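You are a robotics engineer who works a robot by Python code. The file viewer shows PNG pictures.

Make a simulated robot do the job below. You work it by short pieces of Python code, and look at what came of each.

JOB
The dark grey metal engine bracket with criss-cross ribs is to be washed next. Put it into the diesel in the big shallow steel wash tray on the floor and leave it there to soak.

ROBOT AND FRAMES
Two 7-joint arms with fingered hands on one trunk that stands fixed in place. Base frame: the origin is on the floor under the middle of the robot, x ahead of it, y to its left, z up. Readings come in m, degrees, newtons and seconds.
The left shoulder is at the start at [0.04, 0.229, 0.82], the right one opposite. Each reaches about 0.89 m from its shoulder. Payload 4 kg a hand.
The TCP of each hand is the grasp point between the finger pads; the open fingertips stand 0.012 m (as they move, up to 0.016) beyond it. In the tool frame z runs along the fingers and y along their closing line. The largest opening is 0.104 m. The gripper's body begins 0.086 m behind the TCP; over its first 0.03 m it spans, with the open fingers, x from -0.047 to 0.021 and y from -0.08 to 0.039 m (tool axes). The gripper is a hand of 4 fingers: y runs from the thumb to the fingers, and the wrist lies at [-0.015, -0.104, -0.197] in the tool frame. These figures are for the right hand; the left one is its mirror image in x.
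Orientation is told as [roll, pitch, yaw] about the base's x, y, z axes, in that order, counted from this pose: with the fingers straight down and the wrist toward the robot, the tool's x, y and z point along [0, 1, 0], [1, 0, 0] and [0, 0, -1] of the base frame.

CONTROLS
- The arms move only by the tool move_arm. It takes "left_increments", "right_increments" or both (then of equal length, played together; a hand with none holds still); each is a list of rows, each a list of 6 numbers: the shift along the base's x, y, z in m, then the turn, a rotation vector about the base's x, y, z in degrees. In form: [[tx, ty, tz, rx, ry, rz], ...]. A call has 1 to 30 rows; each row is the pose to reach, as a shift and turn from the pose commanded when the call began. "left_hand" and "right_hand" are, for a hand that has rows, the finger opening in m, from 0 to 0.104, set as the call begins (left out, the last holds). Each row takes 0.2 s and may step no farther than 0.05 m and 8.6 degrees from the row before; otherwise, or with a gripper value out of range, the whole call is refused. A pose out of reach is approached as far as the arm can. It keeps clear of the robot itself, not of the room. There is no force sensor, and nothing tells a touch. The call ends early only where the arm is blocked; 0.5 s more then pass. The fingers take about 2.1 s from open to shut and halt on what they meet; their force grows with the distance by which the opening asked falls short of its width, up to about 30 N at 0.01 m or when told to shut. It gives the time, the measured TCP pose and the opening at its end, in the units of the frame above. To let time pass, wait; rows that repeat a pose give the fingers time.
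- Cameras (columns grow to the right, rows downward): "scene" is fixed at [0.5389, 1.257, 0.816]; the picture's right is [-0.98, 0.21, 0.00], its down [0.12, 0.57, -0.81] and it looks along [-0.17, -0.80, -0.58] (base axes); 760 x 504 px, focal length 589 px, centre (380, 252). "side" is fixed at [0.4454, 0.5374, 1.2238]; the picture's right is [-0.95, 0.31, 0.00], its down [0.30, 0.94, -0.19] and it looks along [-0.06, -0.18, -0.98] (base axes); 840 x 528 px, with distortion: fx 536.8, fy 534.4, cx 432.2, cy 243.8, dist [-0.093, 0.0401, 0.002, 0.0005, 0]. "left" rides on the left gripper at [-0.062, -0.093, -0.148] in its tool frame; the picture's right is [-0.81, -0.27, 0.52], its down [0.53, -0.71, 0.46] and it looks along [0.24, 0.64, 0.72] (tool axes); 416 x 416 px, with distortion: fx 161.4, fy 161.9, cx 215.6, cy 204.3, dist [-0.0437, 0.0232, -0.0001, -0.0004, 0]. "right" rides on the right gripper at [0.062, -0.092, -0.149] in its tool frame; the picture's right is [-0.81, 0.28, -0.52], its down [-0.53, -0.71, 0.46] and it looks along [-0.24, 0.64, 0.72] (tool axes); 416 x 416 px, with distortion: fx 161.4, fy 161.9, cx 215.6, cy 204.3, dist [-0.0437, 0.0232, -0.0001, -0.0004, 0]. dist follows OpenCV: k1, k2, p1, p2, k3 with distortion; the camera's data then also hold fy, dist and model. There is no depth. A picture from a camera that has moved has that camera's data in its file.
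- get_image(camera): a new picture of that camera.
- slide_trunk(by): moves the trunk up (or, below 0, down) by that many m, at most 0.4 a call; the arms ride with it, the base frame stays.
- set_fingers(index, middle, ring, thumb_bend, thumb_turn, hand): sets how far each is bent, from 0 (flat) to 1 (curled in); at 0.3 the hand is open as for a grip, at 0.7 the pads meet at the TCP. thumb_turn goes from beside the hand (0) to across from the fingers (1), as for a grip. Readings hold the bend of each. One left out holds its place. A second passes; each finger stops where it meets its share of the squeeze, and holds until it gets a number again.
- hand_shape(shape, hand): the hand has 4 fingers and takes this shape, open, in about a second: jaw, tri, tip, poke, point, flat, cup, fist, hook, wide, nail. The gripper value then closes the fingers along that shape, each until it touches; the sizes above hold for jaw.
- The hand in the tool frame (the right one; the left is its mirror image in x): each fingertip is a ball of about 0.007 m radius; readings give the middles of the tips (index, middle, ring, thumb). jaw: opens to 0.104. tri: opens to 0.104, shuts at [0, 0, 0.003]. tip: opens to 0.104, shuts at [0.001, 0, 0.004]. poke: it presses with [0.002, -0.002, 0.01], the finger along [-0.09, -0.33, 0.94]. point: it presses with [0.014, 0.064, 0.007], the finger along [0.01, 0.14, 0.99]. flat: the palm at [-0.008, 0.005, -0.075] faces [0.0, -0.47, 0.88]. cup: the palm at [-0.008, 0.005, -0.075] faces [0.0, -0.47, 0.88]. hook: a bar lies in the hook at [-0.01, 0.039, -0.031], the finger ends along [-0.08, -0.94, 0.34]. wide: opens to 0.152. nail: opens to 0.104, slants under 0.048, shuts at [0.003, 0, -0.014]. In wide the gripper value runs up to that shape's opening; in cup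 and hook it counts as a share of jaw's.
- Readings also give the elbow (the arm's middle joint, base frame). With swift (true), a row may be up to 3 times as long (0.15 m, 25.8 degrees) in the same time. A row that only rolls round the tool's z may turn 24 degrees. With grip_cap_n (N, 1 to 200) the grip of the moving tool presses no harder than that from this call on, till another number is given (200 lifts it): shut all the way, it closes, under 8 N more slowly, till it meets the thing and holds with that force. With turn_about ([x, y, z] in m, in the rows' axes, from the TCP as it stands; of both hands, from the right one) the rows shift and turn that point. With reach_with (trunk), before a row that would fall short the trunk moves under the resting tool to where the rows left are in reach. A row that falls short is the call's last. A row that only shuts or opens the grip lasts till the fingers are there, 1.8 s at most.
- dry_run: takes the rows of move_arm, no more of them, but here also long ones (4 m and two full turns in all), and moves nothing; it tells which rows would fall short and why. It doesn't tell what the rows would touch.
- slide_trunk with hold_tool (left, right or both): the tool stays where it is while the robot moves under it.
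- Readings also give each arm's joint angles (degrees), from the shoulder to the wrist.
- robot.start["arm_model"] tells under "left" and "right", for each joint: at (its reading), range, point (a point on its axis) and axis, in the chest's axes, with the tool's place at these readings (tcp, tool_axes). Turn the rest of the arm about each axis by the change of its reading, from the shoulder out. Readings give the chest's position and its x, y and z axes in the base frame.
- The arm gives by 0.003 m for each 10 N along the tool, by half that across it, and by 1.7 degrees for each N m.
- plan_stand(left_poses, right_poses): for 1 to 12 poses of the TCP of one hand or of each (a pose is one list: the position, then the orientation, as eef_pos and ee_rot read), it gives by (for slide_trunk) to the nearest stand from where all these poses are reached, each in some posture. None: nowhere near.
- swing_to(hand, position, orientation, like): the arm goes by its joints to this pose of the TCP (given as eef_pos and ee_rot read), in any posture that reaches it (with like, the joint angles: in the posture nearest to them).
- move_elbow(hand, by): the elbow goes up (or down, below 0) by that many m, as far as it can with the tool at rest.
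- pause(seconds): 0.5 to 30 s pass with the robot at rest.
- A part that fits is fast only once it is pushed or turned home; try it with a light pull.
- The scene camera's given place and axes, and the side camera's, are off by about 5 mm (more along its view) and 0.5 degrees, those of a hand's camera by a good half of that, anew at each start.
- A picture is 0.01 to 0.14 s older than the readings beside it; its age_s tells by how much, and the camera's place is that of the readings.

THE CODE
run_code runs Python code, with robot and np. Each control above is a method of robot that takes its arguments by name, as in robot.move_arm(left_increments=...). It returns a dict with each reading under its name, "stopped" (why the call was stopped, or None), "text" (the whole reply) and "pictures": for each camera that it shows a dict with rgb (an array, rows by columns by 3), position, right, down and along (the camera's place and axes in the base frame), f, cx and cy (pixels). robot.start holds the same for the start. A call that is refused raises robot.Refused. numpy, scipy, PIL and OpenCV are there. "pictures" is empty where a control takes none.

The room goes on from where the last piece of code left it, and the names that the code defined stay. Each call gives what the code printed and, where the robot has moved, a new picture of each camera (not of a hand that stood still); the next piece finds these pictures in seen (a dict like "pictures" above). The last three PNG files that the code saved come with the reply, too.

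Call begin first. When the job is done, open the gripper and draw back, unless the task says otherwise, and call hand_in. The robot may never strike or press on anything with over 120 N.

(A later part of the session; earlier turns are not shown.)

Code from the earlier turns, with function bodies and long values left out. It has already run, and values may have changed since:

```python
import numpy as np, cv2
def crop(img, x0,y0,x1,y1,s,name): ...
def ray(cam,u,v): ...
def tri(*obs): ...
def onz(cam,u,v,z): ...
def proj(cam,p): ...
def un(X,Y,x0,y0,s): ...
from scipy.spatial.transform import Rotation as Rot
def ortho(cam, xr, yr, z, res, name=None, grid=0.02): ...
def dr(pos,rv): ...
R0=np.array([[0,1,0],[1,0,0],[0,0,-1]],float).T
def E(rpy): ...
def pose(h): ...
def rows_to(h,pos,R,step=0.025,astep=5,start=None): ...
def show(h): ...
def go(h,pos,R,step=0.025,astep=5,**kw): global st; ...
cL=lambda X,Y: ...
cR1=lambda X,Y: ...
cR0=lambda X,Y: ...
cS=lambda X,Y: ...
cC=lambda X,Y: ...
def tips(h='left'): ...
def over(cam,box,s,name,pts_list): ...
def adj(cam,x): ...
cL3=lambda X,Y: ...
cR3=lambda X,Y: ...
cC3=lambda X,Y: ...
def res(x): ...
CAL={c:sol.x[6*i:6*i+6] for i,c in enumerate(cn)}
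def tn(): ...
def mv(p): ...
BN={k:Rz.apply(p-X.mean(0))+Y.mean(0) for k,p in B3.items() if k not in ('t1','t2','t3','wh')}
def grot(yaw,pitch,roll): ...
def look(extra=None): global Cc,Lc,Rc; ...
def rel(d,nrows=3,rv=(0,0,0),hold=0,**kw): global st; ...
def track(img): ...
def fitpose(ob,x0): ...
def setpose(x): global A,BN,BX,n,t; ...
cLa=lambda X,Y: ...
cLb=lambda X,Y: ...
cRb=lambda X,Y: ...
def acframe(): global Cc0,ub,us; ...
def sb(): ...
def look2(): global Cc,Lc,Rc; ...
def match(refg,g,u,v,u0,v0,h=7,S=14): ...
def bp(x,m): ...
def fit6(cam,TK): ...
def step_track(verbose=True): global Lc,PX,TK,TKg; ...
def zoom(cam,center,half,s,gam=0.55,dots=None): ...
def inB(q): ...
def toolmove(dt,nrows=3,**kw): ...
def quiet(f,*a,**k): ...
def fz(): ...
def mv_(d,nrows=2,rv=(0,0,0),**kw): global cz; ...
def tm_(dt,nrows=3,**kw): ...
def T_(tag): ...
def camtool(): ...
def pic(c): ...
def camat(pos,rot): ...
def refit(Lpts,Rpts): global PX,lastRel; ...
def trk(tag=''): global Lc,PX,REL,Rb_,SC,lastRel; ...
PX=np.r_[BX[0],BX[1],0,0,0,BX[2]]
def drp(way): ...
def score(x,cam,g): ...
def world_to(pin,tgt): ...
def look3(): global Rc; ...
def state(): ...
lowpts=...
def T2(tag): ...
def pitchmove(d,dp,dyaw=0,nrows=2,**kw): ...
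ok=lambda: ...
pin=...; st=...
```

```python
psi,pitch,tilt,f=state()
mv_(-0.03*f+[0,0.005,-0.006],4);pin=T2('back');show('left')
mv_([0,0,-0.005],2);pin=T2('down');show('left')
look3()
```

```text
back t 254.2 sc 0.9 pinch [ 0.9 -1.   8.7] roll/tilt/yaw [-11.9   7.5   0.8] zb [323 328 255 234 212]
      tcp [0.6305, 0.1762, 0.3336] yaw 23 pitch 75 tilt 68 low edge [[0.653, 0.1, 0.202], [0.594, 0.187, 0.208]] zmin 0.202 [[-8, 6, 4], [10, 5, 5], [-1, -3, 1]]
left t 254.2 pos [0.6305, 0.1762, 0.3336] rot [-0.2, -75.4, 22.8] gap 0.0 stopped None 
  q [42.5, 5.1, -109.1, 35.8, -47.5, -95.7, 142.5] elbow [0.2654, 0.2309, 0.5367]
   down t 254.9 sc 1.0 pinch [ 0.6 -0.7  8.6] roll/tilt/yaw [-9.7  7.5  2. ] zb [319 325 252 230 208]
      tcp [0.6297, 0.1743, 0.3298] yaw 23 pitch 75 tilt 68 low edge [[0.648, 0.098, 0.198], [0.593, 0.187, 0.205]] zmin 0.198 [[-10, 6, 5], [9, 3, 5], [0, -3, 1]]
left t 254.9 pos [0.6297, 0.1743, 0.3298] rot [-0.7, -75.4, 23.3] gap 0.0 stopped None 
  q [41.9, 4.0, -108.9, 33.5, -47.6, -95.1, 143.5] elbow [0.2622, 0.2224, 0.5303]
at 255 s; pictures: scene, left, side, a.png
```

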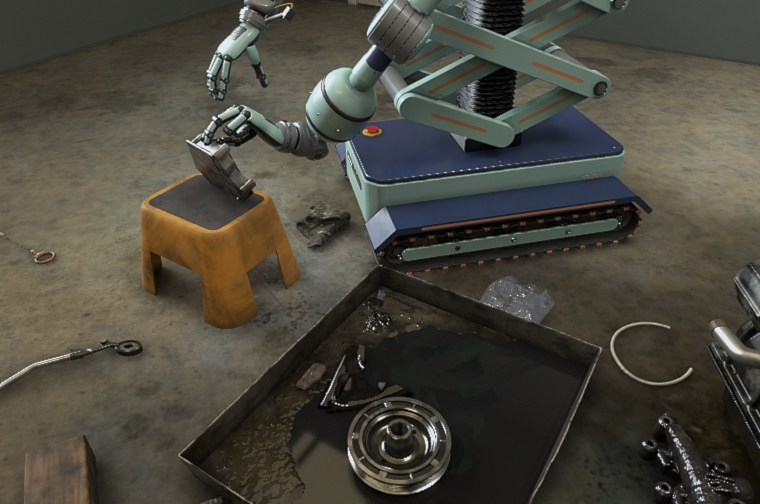

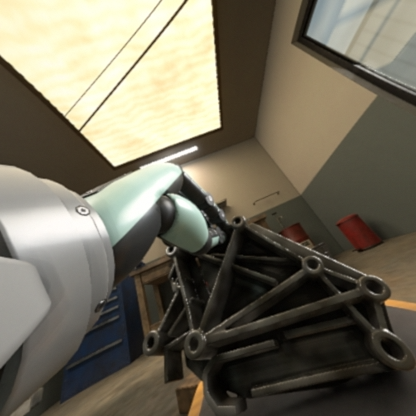

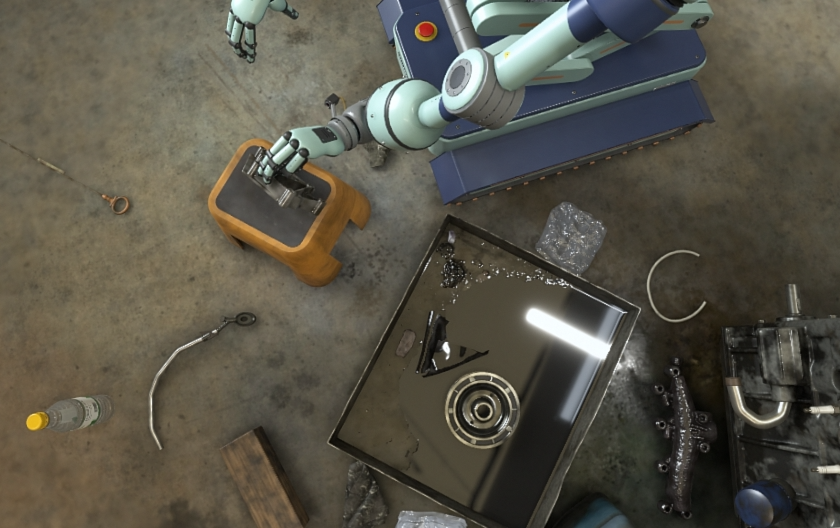

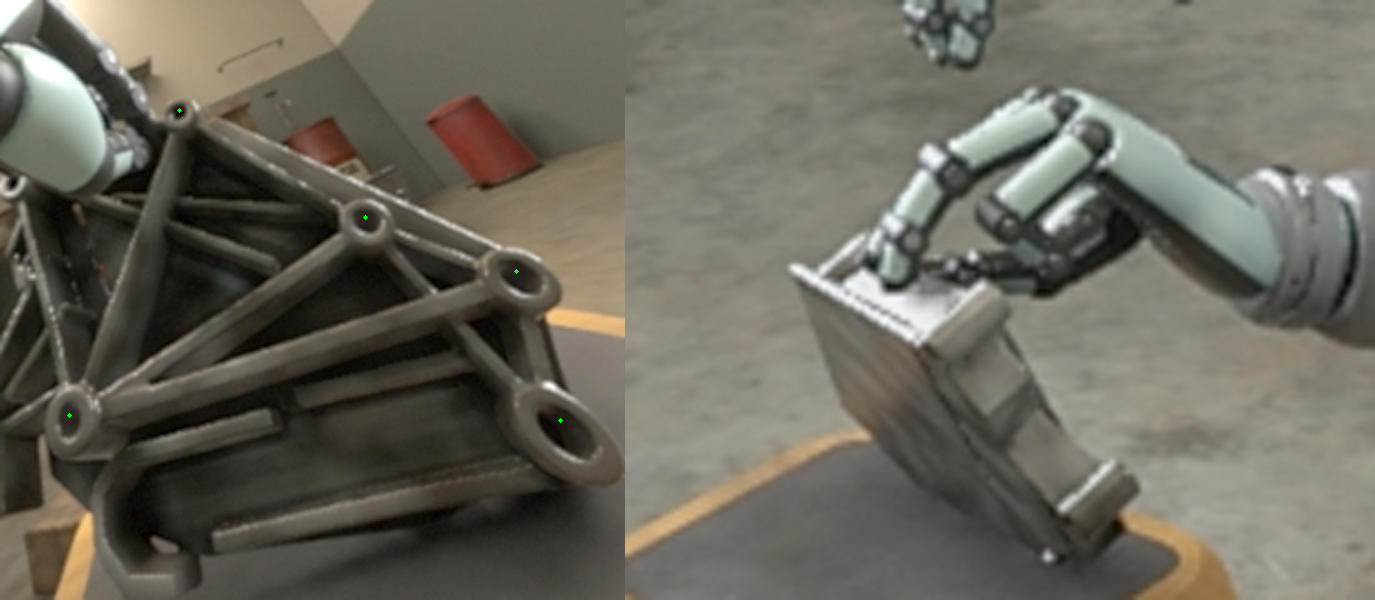

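```python
ok=lambda: not (pin[2]>0.0098 or abs(REL[2])>15 or abs(REL[0])>20 or np.sort(SC)[1]<0.5)
mv_([0,0,0.004],2,grip_cap_n=20);pin=T2('cap20')
if ok():
    st=robot.pause(seconds=1.0);pin=T2('wait')
if ok():
    mv_([0,0,0.003],2,grip_cap_n=13);pin=T2('cap13')
for i in range(3):
    if ok():
        st=robot.pause(seconds=1.0);pin=T2('wait')
if not ok():
    mv_([0,0,-0.006],1,grip_cap_n=200);pin=T2('abort')
look3()
```

```text
cap20 t 255.9 sc 0.9 pinch [ 4.8 -0.4  8.2] roll/tilt/yaw [-6.8  4.4  5.4] zb [323 332 259 230 208]
      tcp [0.6311, 0.1741, 0.3338] yaw 23 pitch 75 tilt 71 low edge [[0.645, 0.109, 0.197], [0.596, 0.201, 0.209]] zmin 0.197 [[-10, 6, 4], [8, 6, 4], [5, -2, 1]]
   wait t 256.9 sc 0.9 pinch [4.6 0.1 8.2] roll/tilt/yaw [-7.2  5.2  5.3] zb [323 332 259 230 208]
      tcp [0.6317, 0.1735, 0.333] yaw 23 pitch 76 tilt 70 low edge [[0.645, 0.107, 0.197], [0.596, 0.2, 0.209]] zmin 0.197 [[-7, 6, 5], [8, 7, 5], [4, -3, 1]]
   cap13 t 257.8 sc 1.0 pinch [ 1.7 -1.1  8.4] roll/tilt/yaw [-5.   3.3  6.6] zb [323 334 260 229 207]
      tcp [0.6312, 0.174, 0.3347] yaw 23 pitch 75 tilt 72 low edge [[0.645, 0.109, 0.196], [0.6, 0.203, 0.21]] zmin 0.196 [[-9, 5, 4], [8, 6, 4], [1, -5, 2]]
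   wait t 258.8 sc 1.0 pinch [ 0.9 -1.1  8.5] roll/tilt/yaw [-5.3  1.9  5.9] zb [324 334 259 229 207]
      tcp [0.6313, 0.1739, 0.3347] yaw 23 pitch 75 tilt 73 low edge [[0.649, 0.108, 0.196], [0.603, 0.202, 0.209]] zmin 0.196 [[-9, 5, 4], [8, 6, 4], [1, -5, 2]]
   wait t 259.8 sc 1.0 pinch [ 0.9 -1.1  8.5] roll/tilt/yaw [-5.2  1.9  5.9] zb [324 334 259 229 207]
      tcp [0.6313, 0.1739, 0.3347] yaw 23 pitch 75 tilt 73 low edge [[0.649, 0.108, 0.196], [0.603, 0.202, 0.209]] zmin 0.196 [[-9, 5, 4], [8, 6, 4], [1, -5, 2]]
   wait t 260.8 sc 0.9 pinch [-0.  -1.1  9.2] roll/tilt/yaw [-6.4  1.9  4.8] zb [324 333 258 230 207]
      tcp [0.6313, 0.1739, 0.3346] yaw 23 pitch 75 tilt 73 low edge [[0.652, 0.106, 0.197], [0.604, 0.199, 0.208]] zmin 0.197 [[-8, 6, 4], [8, 6, 5], [-1, -4, 2]]
at 261 s; pictures: scene, left, side, a.png
```

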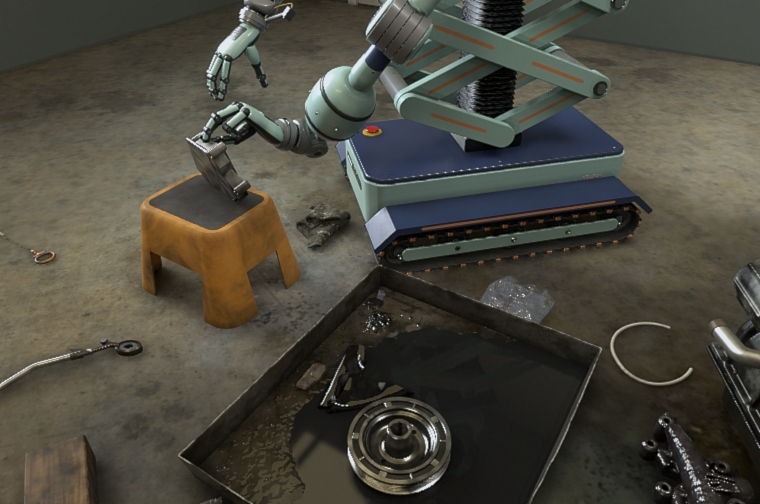

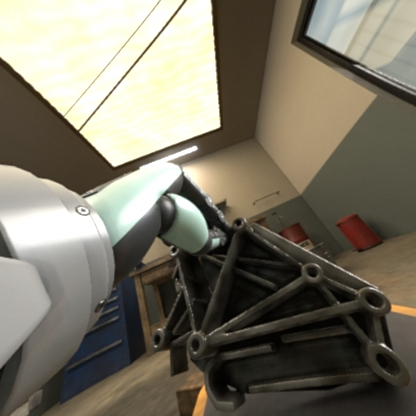

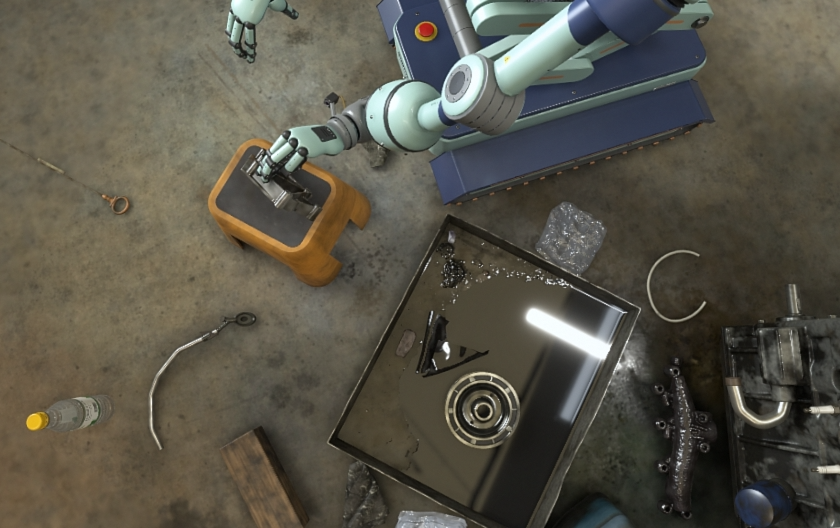

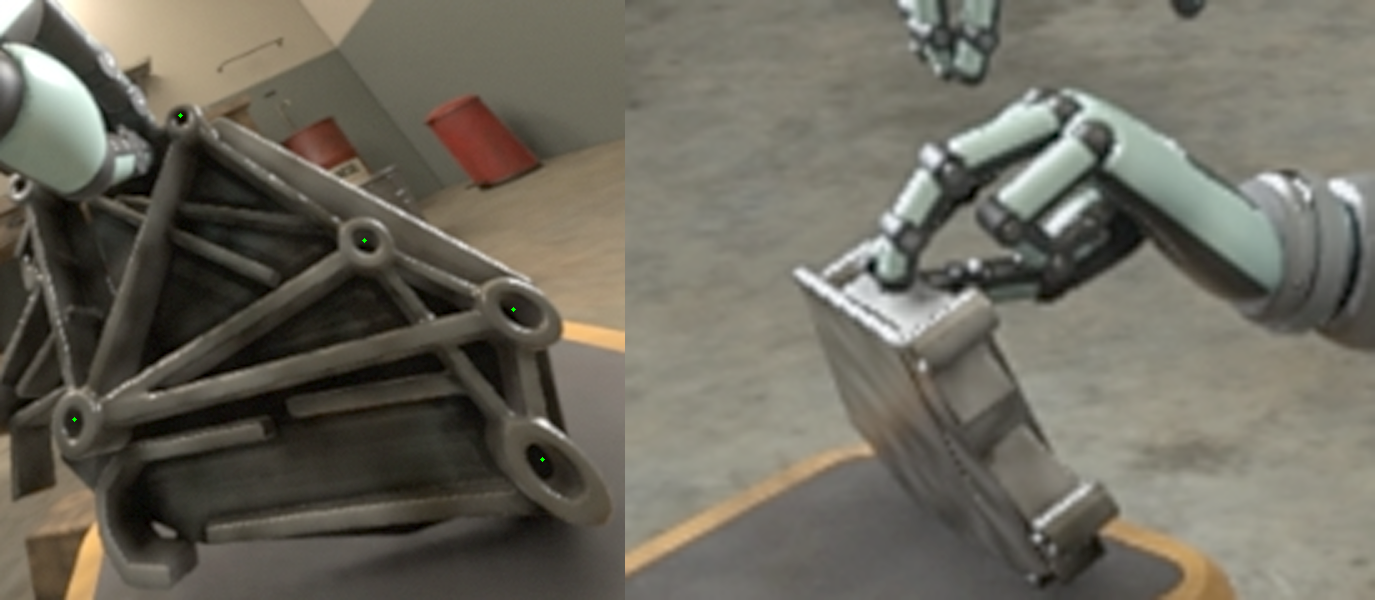

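```python
ok=lambda: not (pin[2]>0.014 or np.sort(SC)[1]<0.5)
for df,dz,dp,cap in ((0.014,-0.006,-6,22),(0.016,-0.007,-7,200),(0.012,-0.009,-8,200),(0.004,-0.012,-8,200),(0,-0.014,-8,200),(0,-0.016,-8,200),(0,-0.016,-8,200),(0,-0.016,-7,200),(0,-0.014,-7,200)):
    psi,pitch,tilt,f=state()
    pitchmove(df*f+[0,0,dz],dp,nrows=2,grip_cap_n=cap);pin=T2('lay')
    if not ok(): break
show('left');look3()
```

```text
lay t 261.6 sc 0.9 pinch [ 0.  -0.9 11.2] roll/tilt/yaw [-6.7  3.4 -0.5] zb [317 319 246 232 209]
      tcp [0.6437, 0.1769, 0.3286] yaw 22 pitch 69 tilt 66 low edge [[0.659, 0.093, 0.199], [0.608, 0.185, 0.202]] zmin 0.199 [[-6, 7, 5], [9, 5, 5], [-1, -4, 2]]
   lay t 262.7 sc 1.0 pinch [-0.5 -1.2 11.5] roll/tilt/yaw [-4.2  5.2 -1.3] zb [306 307 239 228 207]
      tcp [0.659, 0.1847, 0.3211] yaw 22 pitch 62 tilt 57 low edge [[0.655, 0.09, 0.198], [0.608, 0.184, 0.2]] zmin 0.198 [[-9, 6, 5], [10, 5, 4], [-1, -4, 2]]
   lay t 263.7 sc 1.1 pinch [-0.4 -1.2 11.8] roll/tilt/yaw [-3.9  6.6 -2. ] zb [294 295 235 225 207]
      tcp [0.6713, 0.1894, 0.3126] yaw 23 pitch 55 tilt 48 low edge [[0.652, 0.086, 0.199], [0.604, 0.18, 0.2]] zmin 0.199 [[-9, 7, 5], [12, 6, 3], [-1, -3, 2]]
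   lay t 264.5 sc 1.1 pinch [-0.5 -1.5 11.7] roll/tilt/yaw [-2.9  7.7 -2.4] zb [280 281 231 223 207]
      tcp [0.6727, 0.1905, 0.3021] yaw 23 pitch 46 tilt 39 low edge [[0.637, 0.079, 0.2], [0.59, 0.173, 0.201]] zmin 0.200 [[-9, 7, 5], [12, 6, 3], [-1, -3, 2]]
   lay t 265.4 sc 1.2 pinch [ 0.1 -1.4 11.3] roll/tilt/yaw [-2.6  8.2 -2.5] zb [263 264 223 217 204]
      tcp [0.6723, 0.1919, 0.2866] yaw 23 pitch 38 tilt 30 low edge [[0.623, 0.075, 0.199], [0.576, 0.169, 0.2]] zmin 0.199 [[-9, 7, 5], [12, 6, 3], [0, -3, 0]]
   lay t 266.1 sc 1.1 pinch [-0.  -1.2 11.6] roll/tilt/yaw [-1.4  9.4 -1.4] zb [246 246 217 212 203]
      tcp [0.6746, 0.1891, 0.2715] yaw 23 pitch 31 tilt 21 low edge [[0.611, 0.069, 0.199], [0.567, 0.164, 0.2]] zmin 0.199 [[-9, 7, 5], [10, 6, 4], [1, -3, 1]]
   lay t 267.7 sc 0.2 pinch [-6.6 -9.9  4.2] roll/tilt/yaw [ 5.9  3.3 -0.2] zb [235 226 197 212 202]
      tcp [0.6737, 0.1917, 0.2543] yaw 22 pitch 22 tilt 19 low edge [[0.592, 0.06, 0.199], [0.556, 0.158, 0.188]] zmin 0.188 [[-6, -11, -2], [6, 12, 8], [6, 13, -5]]
left t 267.7 pos [0.6737, 0.1917, 0.2543] rot [-0.6, -22.4, 22.6] gap 0.0 stopped None 
  q [51.7, 18.1, -94.2, 55.4, -7.2, -57.0, 112.6] elbow [0.3021, 0.3073, 0.5843]
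at 268 s; pictures: scene, left, side, a.png
```

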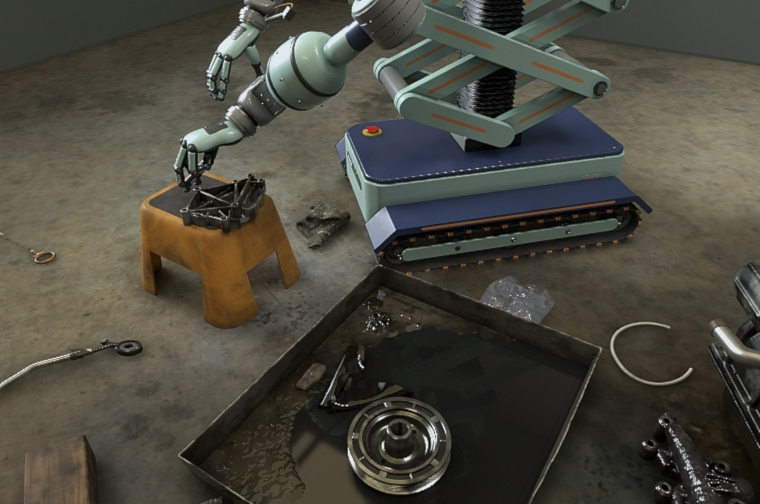

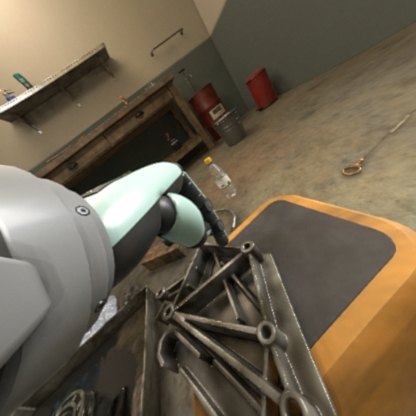

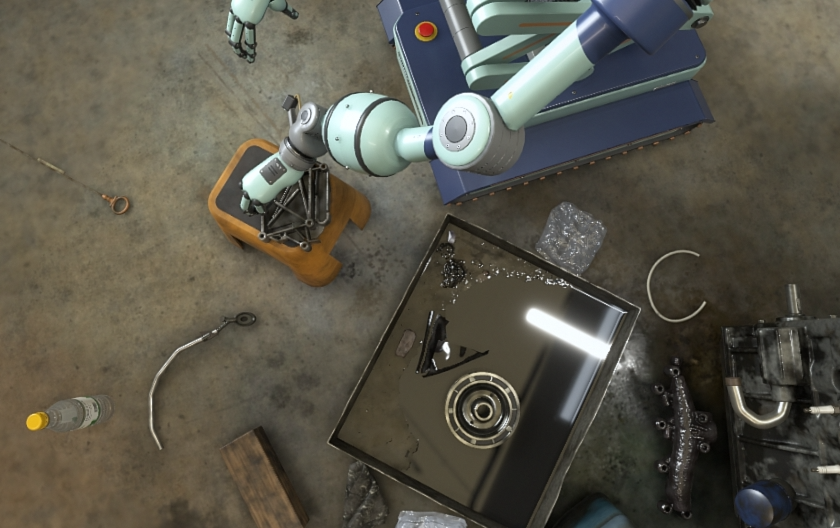

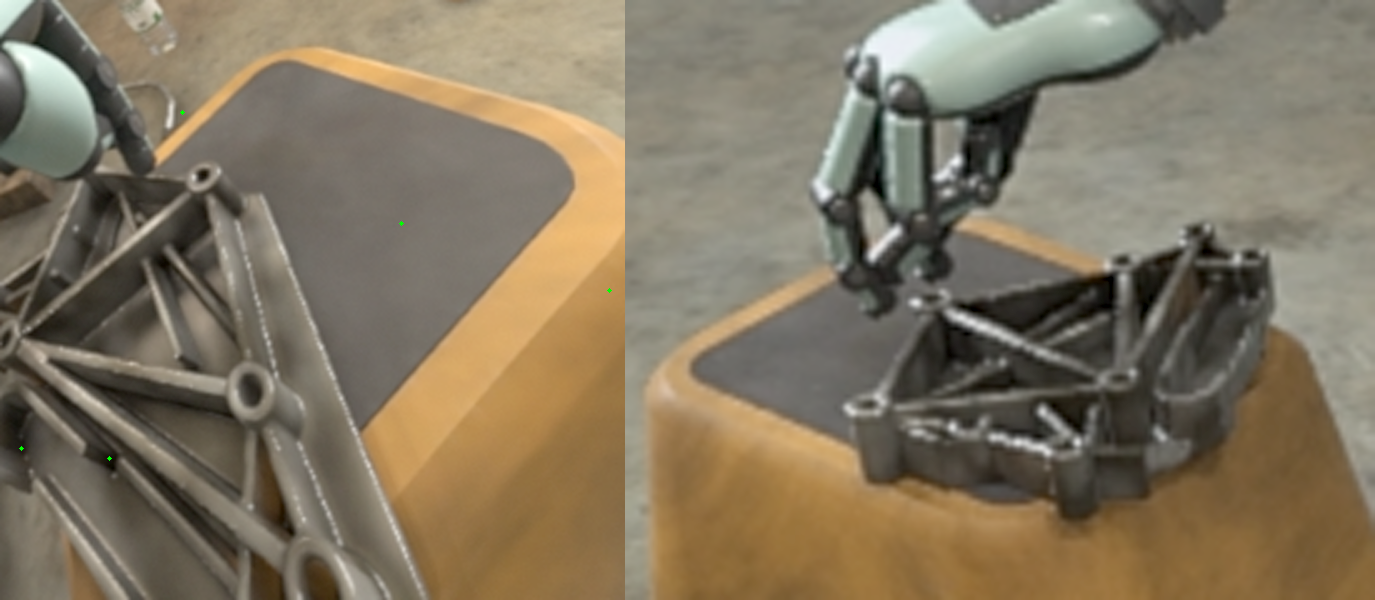

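```python
rel([-0.005,0,0.05],5)
rel([0,0,0.0],2,left_hand=0.04,hold=3)
print(st['text'])
Lc=adj(pic('left'),CAL['left']);Sc=adj(pic('side'),CAL['side']);Cc=adj(pic('scene'),CAL['scene']);Rc=adj(pic('right'),CAL['right'])
```

```text
left t 269.4 pos [0.6676, 0.1902, 0.3056] rot [-0.6, -22.4, 22.6] gap 0.0 stopped None 
  q [55.5, 24.2, -94.0, 69.6, -3.2, -64.6, 108.5] elbow [0.3092, 0.3436, 0.6093]
left t 271.4 pos [0.6676, 0.1902, 0.3053] rot [-0.6, -22.4, 22.6] gap 0.0399 stopped None 
  q [55.5, 24.2, -94.0, 69.6, -3.2, -64.6, 108.5] elbow [0.3088, 0.341, 0.6093]
t: 271.4
left_eef_pos: [0.6676, 0.1902, 0.3053]
left_ee_rot: [-0.6, -22.4, 22.6]
left_finger_gap: 0.0399
left_shape: tri
left_bend: [0.55, 0.55, 0.95, 0.55, 1.0]
left_fingertips: [[-0.0087, 0.0264, 0.005], [0.0089, 0.0268, 0.0045], [0.0247, -0.0061, -0.0562], [-0.0002, -0.0283, 0.0034]]
left_joint angles: [55.5, 24.2, -94.0, 69.6, -3.2, -64.6, 108.5]
left_elbow: [0.3088, 0.341, 0.6093]
right_eef_pos: [0.5588, -0.0911, 0.3316]
right_ee_rot: [0.0, -0.2, 29.8]
right_finger_gap: 0.1038
right_shape: jaw
right_bend: [0.3, 0.3, 0.3, 0.3, 0.97]
right_fingertips: [[0.0061, 0.0571, 0.0031], [-0.0115, 0.0587, 0.0045], [-0.0285, 0.0586, -0.0002], [0.0005, -0.0596, 0.0024]]
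right_joint angles: [54.3, 34.8, -83.8, 90.9, -144.5, 44.8, -139.0]
right_elbow: [0.2867, -0.4011, 0.6226]
left joints allow a turn about the tool's z of: [130.0, -70.0]
trunk travel left (down, up): [0.0, 0.507]
chest position: [0.0112, 0.001, 0.7963]
chest axes: [[0.9999, 0.0, -0.0137], [0.0, 1.0, 0.0], [0.0137, 0.0, 0.9999]]
at 271 s; pictures: scene, left, side
```

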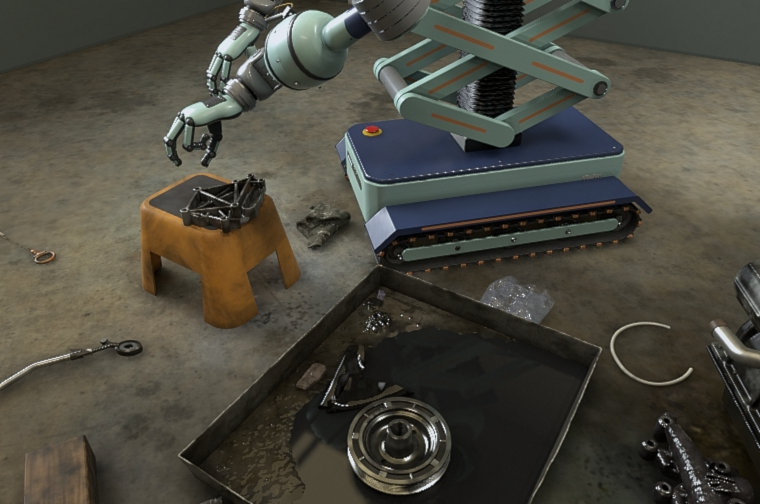

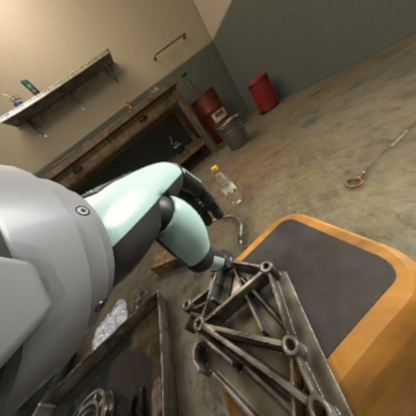

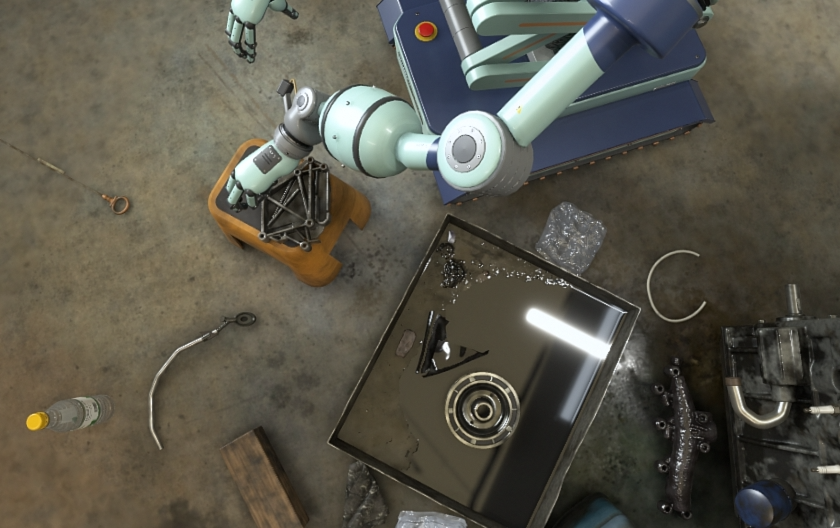

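```python
def g_(im,gam=.6): return (255*np.clip(im/220.,0,1)**gam).astype(np.uint8)
crop(g_(Sc['rgb']),230,140,370,280,7,'a.png')
crop(g_(Lc['rgb']),166,216,366,416,5,'b.png')
crop(g_(Cc['rgb']),160,160,290,250,7,'c.png')
```

```text
at 271 s; pictures: a.png, b.png, c.png
```

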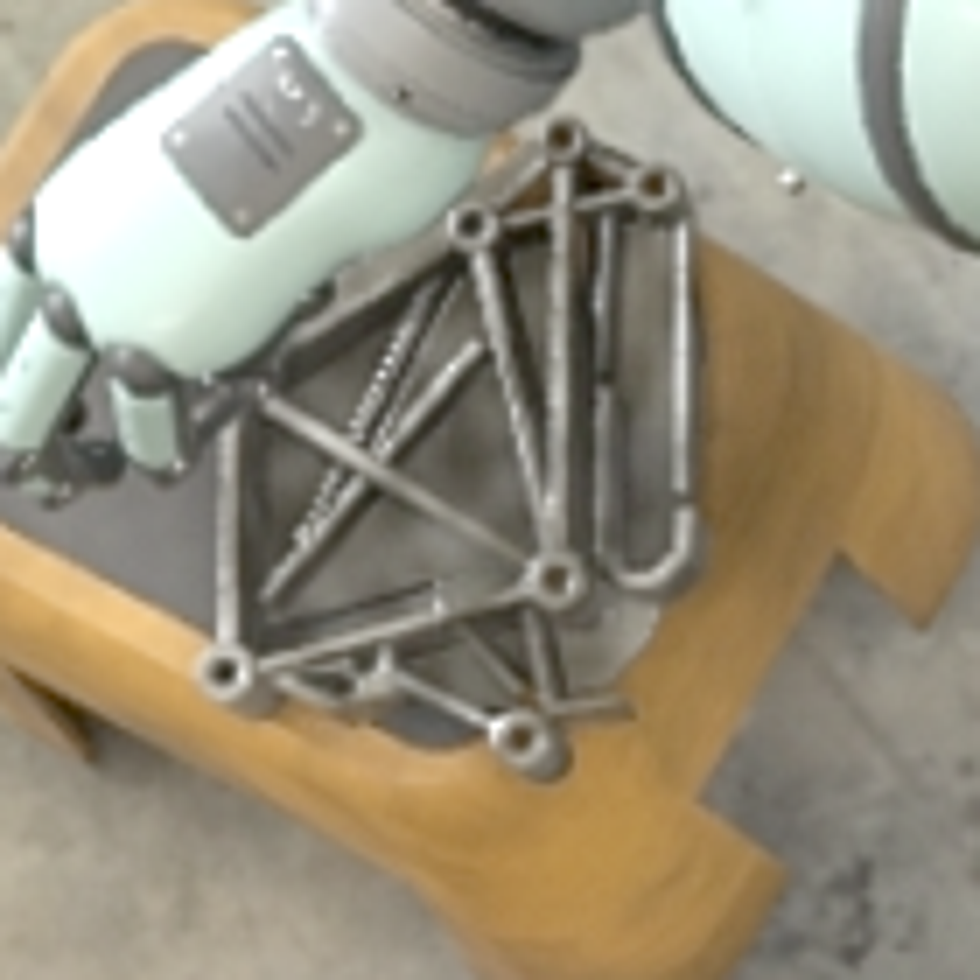

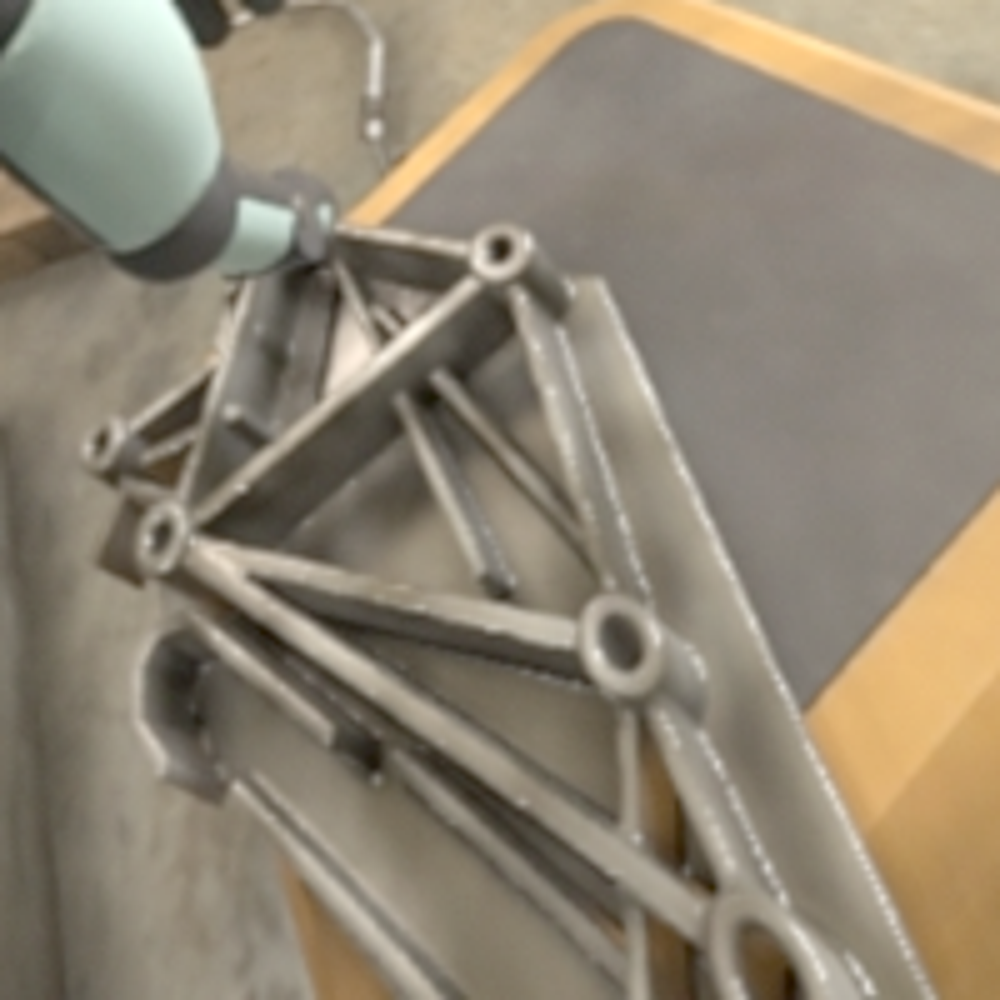

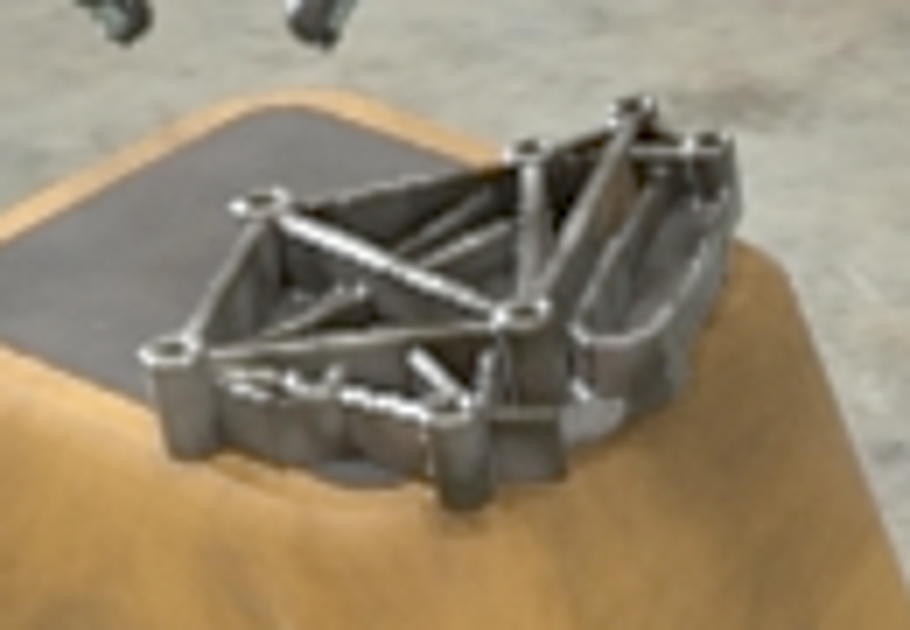

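```python
ob=[('B',(Sc,*un(226,672,230,140,7))),('C',(Sc,*un(553,579,230,140,7))),('D',(Sc,*un(517,738,230,140,7))),('E',(Sc,*un(471,226,230,140,7))),('F',(Sc,*un(563,139,230,140,7))),('G',(Sc,*un(652,186,230,140,7))),
('A',(Lc,*un(502,250,166,216,5))),('C',(Lc,*un(163,537,166,216,5))),('D',(Lc,*un(103,442,166,216,5))),('E',(Lc,*un(620,645,166,216,5))),
('A',(Cc,*un(262,203,160,160,7))),('B',(Cc,*un(172,352,160,160,7))),('C',(Cc,*un(522,314,160,160,7))),('E',(Cc,*un(528,150,160,160,7))),('F',(Cc,*un(632,105,160,160,7))),('G',(Cc,*un(706,143,160,160,7)))]
x=fitpose(ob,[0.68,0.18,np.radians(75)]);setpose(x)
for k,v in BN.items(): print(k,np.round(v,3))
PX=np.r_[BX[0],BX[1],0,0,0,BX[2]];lastRel=None
T2('now')
print(lowpts)
```

```text
rms px 0.5894791745703525
A [0.6688 0.1648 0.    ] angle 74.84823976997218 COM [0.6129 0.1947 0.    ]
A [0.669 0.165 0.23 ]
B [0.691 0.245 0.232]
C [0.597 0.249 0.233]
D [0.618 0.287 0.229]
E [0.594 0.141 0.225]
F [0.564 0.125 0.227]
G [0.543 0.145 0.224]
Uend [0.572 0.198 0.223]
plateA [0.674 0.15  0.205]
Uouter_end [0.56  0.238 0.223]
   now t 271.4 sc 0.5 pinch [ -1.1 -25.6  86.9] roll/tilt/yaw [-0.7 21.3 35.5] zb [199 200 199 197 196]
      tcp [0.6676, 0.1902, 0.3053] yaw 22 pitch 22 tilt 1 low edge [[0.533, 0.145, 0.196], [0.56, 0.246, 0.198]] zmin 0.196 [[-9, 26, 5], [9, 27, 4], [0, -28, 3]]
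[[-0.055  0.127  0.2  ]
 [ 0.05   0.127  0.2  ]
 [-0.079  0.085  0.2  ]
 [ 0.1    0.11   0.2  ]
 [-0.055  0.127  0.225]
 [ 0.05   0.127  0.223]]
at 271 s; pictures: none, as the robot has not moved
```

```python
am=robot.start['arm_model']['left']
print(am if not isinstance(am,dict) else {k:(v if k!='joints' else [(j['at'],j['range']) for j in v]) for k,v in am.items()})
for P_ in (65,72,78):
    print('pitch',P_)
    drp([((0.67,0.19,0.32),10,58),((0.665,0.19,0.36),10,P_),((0.56,0.31,0.37),22,P_),((0.44,0.44,0.35),36,P_),((0.33,0.53,0.30),48,min(P_,72)),((0.25,0.55,0.24),55,62),((0.23,0.53,0.17),55,55),((0.23,0.53,0.13),55,50)])
```

```text
{'at': [-29.15, 39.5, 21.34, 124.76, 39.54, -62.89, 8.53], 'range': [[-66.0, 170.0], [-23.0, 147.0], [-147.0, 147.0], [2.0, 144.0], [-164.0, 164.0], [-115.0, 115.0], [-172.0, 172.0]], 'point': [[0.0291, 0.1579, 0.0007], [0.0291, 0.2289, 0.0007], [-0.0089, 0.2946, -0.0694], [-0.0691, 0.4565, -0.2404], [0.0361, 0.464, -0.2423], [0.2448, 0.4357, -0.2015], [0.279, 0.4358, -0.2445]], 'axis': [[0.0, -1.0, 0.0], [0.8797, 0.0, -0.4755], [0.3669, -0.6361, 0.6788], [0.0384, -0.7187, -0.6942], [-0.9728, 0.1319, -0.1904], [-0.1158, -0.9889, -0.0934], [-0.6218, -0.0012, 0.7832]], 'slides': [False, False, False, False, False, False, False], 'tcp': [0.3542, 0.421, -0.396], 'tool_axes': [[-0.0004, 1.0, 0.0012], [0.9997, 0.0003, 0.0252], [0.0252, 0.0012, -0.9997]]}
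pitch 65
every row is in reach
pitch 72
every row is in reach
pitch 78
every row is in reach
at 271 s; pictures: scene, side
```

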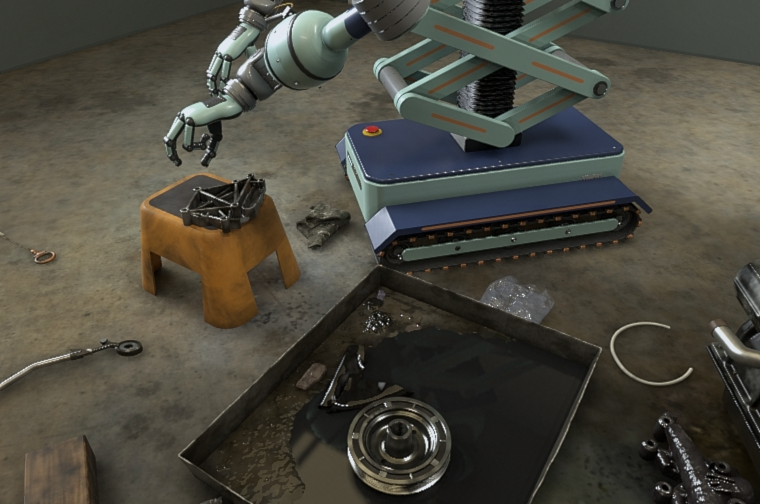

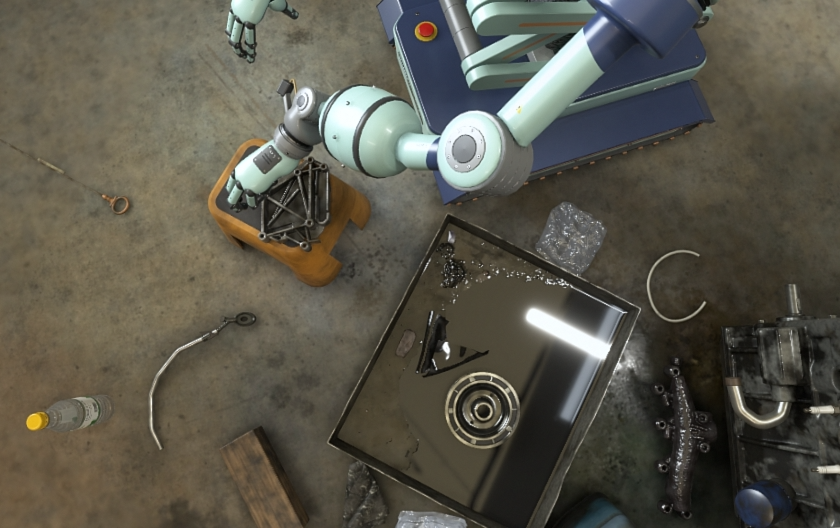

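```python
def play(way,**kw):
    """way: list of (pos,yaw,pitch[,roll]) one per row"""
    global st
    p0,r0=pose('left');t0=st['t']
    rows=[list(np.array(w[0])-p0)+list((grot(w[1],w[2],w[3] if len(w)>3 else 0)*r0.inv()).as_rotvec(degrees=True)) for w in way]
    st=robot.move_arm(left_increments=rows,**kw)
    print('rows',len(rows),'dt %.1f'%(st['t']-t0),'pos',st['left_eef_pos'],'yaw/pitch %.0f %.0f'%state()[:2],'q',st['left_joint angles'],'elb',st['left_elbow'],'stopped',st['stopped'])
def lin(a,b,N):
    return [(np.array(a[0])+(np.array(b[0])-np.array(a[0]))*i/N,a[1]+(b[1]-a[1])*i/N,a[2]+(b[2]-a[2])*i/N) for i in range(1,N+1)]
def here():
    s=state();return (np.array(st['left_eef_pos']),s[0],s[1])
play(lin(here(),((0.672,0.19,0.32),15,40),5))
for z,P_ in ((0.33,50),(0.34,60),(0.35,68),(0.36,75)):
    play(lin(here(),((0.672,0.19,z),15,P_),3))
```

```text
rows 5 dt 1.5 pos [0.6724, 0.1909, 0.3203] yaw/pitch 15 40 q [53.3, 24.9, -100.0, 69.5, -26.3, -67.5, 121.7] elb [0.2985, 0.3476, 0.5998] stopped None
rows 3 dt 1.1 pos [0.672, 0.1903, 0.3291] yaw/pitch 15 50 q [51.0, 22.7, -101.4, 65.5, -36.9, -73.0, 127.7] elb [0.2931, 0.3327, 0.5822] stopped None
rows 3 dt 1.0 pos [0.6718, 0.189, 0.34] yaw/pitch 15 60 q [48.6, 19.0, -102.8, 57.8, -46.3, -79.0, 134.4] elb [0.2851, 0.311, 0.5698] stopped None
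rows 3 dt 1.1 pos [0.6719, 0.1896, 0.3509] yaw/pitch 15 68 q [47.3, 16.1, -103.8, 51.0, -51.7, -83.1, 139.1] elb [0.2826, 0.2988, 0.563] stopped None
rows 3 dt 1.0 pos [0.6728, 0.1901, 0.3584] yaw/pitch 15 75 q [45.7, 11.7, -104.8, 40.8, -56.1, -86.7, 144.6] elb [0.2818, 0.2709, 0.5517] stopped None
at 277 s; pictures: scene, left, side
```

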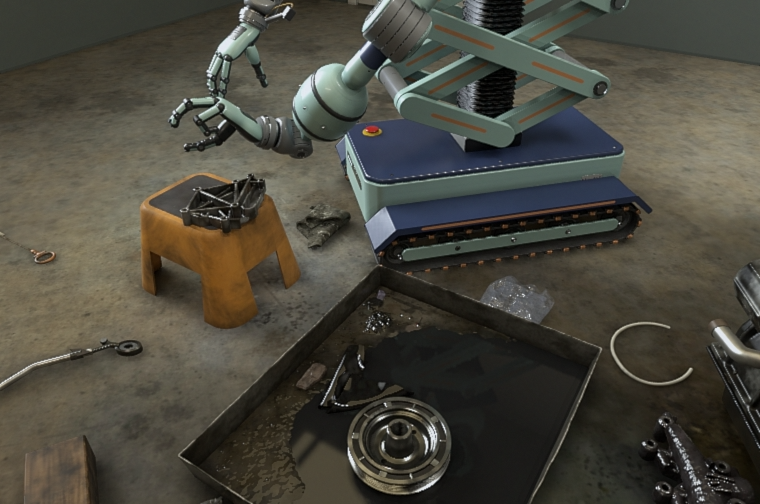

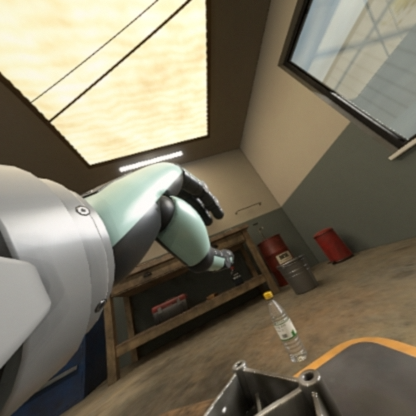

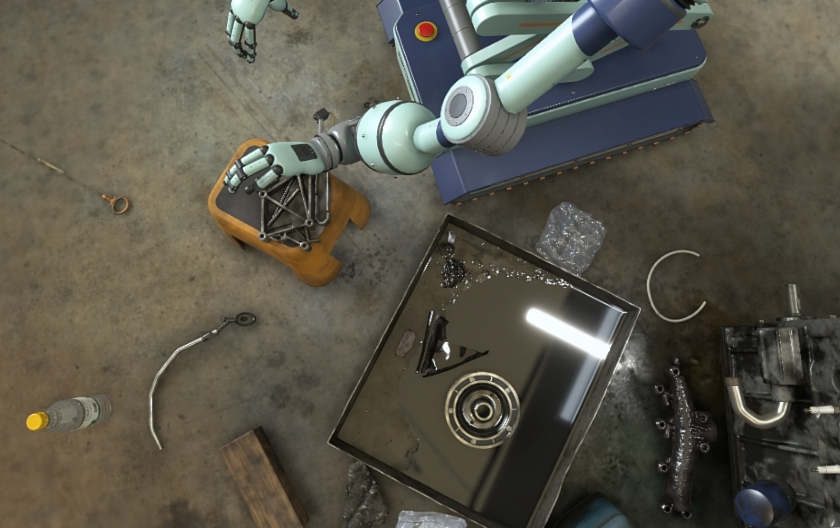

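```python
Sc=adj(pic('side'),CAL['side']);Cc=adj(pic('scene'),CAL['scene'])
for a,b in [((445,203),(376,256)),((712,120),(652,210)),((426,31),(373,131))]:
    try: print(tri([(Sc,*a),(Cc,*b)]))
    except Exception as e: print(e)
from scipy.interpolate import CubicSpline,PchipInterpolator
def spl(way,N,ease=0.25):
    W=np.array([list(w[0])+[w[1],w[2]] for w in way],float)
    d=np.linalg.norm(np.diff(W[:,:3],axis=0),axis=1)+0.002*np.linalg.norm(np.diff(W[:,3:],axis=0),axis=1)
    s=np.r_[0,np.cumsum(d)];cs=CubicSpline(s,W,bc_type='natural')
    u=(np.arange(N)+.5)/N;v=np.minimum(1,np.minimum(u,1-u)/ease);v=np.sin(v*np.pi/2)
    S=np.cumsum(v)/v.sum()*s[-1]
    Q=cs(S);print('max step',np.abs(np.linalg.norm(np.diff(Q[:,:3],axis=0),axis=1)).max().round(3),np.linalg.norm(np.diff(Q[:,3:],axis=0),axis=1).max().round(1))
    return [(q[:3],q[3],q[4]) for q in Q]
CAR=[((0.60,0.28,0.37),22,75),((0.47,0.42,0.36),35,75),((0.34,0.52,0.32),48,73),((0.255,0.555,0.25),55,66)]
w=spl([here()]+CAR,22)
play(w)
```

```text
not enough values to unpack (expected 3, got 2)
not enough values to unpack (expected 3, got 2)
not enough values to unpack (expected 3, got 2)
max step 0.034 2.6
rows 22 dt 5.2 pos [0.2546, 0.5565, 0.2515] yaw/pitch 55 66 q [-14.6, 41.0, -47.0, 67.1, -69.8, -100.1, 151.1] elb [-0.0084, 0.4371, 0.5246] stopped None
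at 282 s; pictures: scene, left, side
```

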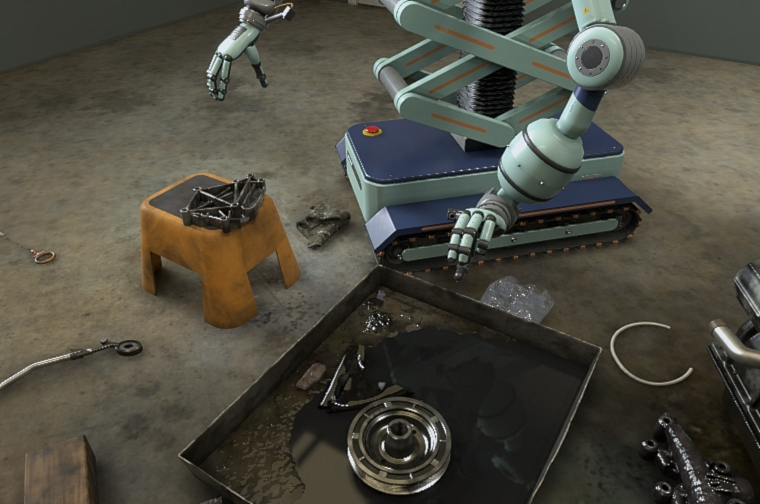

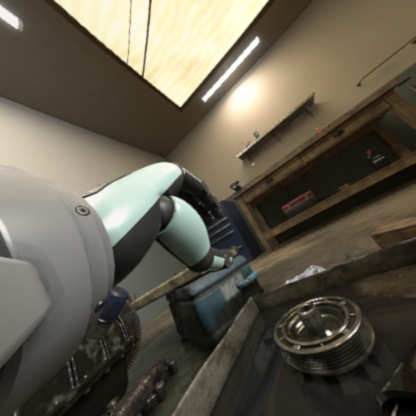

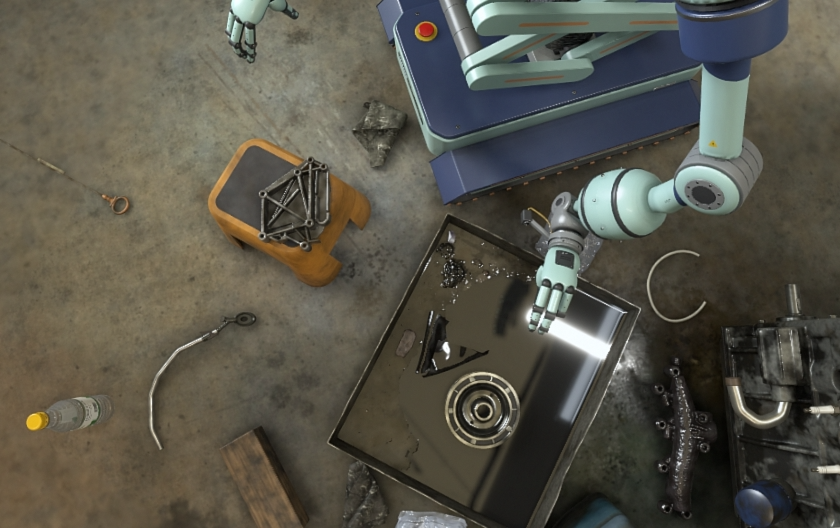

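```python
print(tri((Sc,445,203),(Cc,376,256)),tri((Sc,426,31),(Cc,373,131)))
for w_ in [((0.24,0.55,0.20),55,62),((0.235,0.54,0.16),55,57),((0.235,0.535,0.135),55,53),((0.245,0.555,0.11),55,46),((0.25,0.575,0.085),55,34),((0.25,0.58,0.06),55,20)]:
    play(lin(here(),w_,3))
    Ms=np.array(st['chest axes']);sh=np.array(st['chest position'])+Ms.T@np.array([0.0291,0.2289,0.0007])
    p,r=pose('left');wr=p+r.as_matrix()@R0@np.array([0.015,-0.104,-0.197]);print('   wrist',wr.round(3),'dist',np.linalg.norm(wr-sh).round(3))
```

```text
(array([0.323 , 0.2513, 0.0684]), [0.00021363635886085757, 0.0002136363588608879]) (array([ 0.2574, -0.0885,  0.2018]), [0.001300804644589688, 0.001300804644589752])
rows 3 dt 1.1 pos [0.2398, 0.5492, 0.1979] yaw/pitch 55 62 q [-11.8, 34.1, -48.4, 53.8, -70.2, -95.2, 157.6] elb [-0.0021, 0.4012, 0.4978] stopped None
   wrist [0.099 0.376 0.197] dist 0.619
rows 3 dt 0.9 pos [0.235, 0.542, 0.1616] yaw/pitch 55 57 q [-10.0, 30.6, -48.8, 47.7, -68.8, -89.5, 159.9] elb [0.0062, 0.3851, 0.4872] stopped None
   wrist [0.097 0.368 0.183] dist 0.631
rows 3 dt 1.1 pos [0.2359, 0.531, 0.136] yaw/pitch 55 53 q [-7.7, 27.2, -49.7, 40.7, -68.9, -85.2, 163.4] elb [0.0183, 0.368, 0.4763] stopped None
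   wrist [0.097 0.36  0.171] dist 0.641
rows 3 dt 0.8 pos [0.2434, 0.5564, 0.1091] yaw/pitch 55 46 q [-5.3, 28.1, -49.7, 36.4, -66.8, -74.6, 165.3] elb [0.0303, 0.3706, 0.479] stopped None
   wrist [0.108 0.39  0.172] dist 0.648
rows 3 dt 1.2 pos [0.2523, 0.5759, 0.0846] yaw/pitch 55 34 q [-5.6, 33.1, -48.4, 41.1, -61.1, -60.5, 161.7] elb [0.0303, 0.3954, 0.4935] stopped None
   wrist [0.128 0.424 0.191] dist 0.642
rows 3 dt 1.0 pos [0.2494, 0.5799, 0.0599] yaw/pitch 55 20 q [-6.1, 37.5, -46.6, 45.3, -52.3, -45.9, 155.0] elb [0.0305, 0.4212, 0.5081] stopped None
   wrist [0.143 0.452 0.209] dist 0.636
at 288 s; pictures: scene, left, side
```

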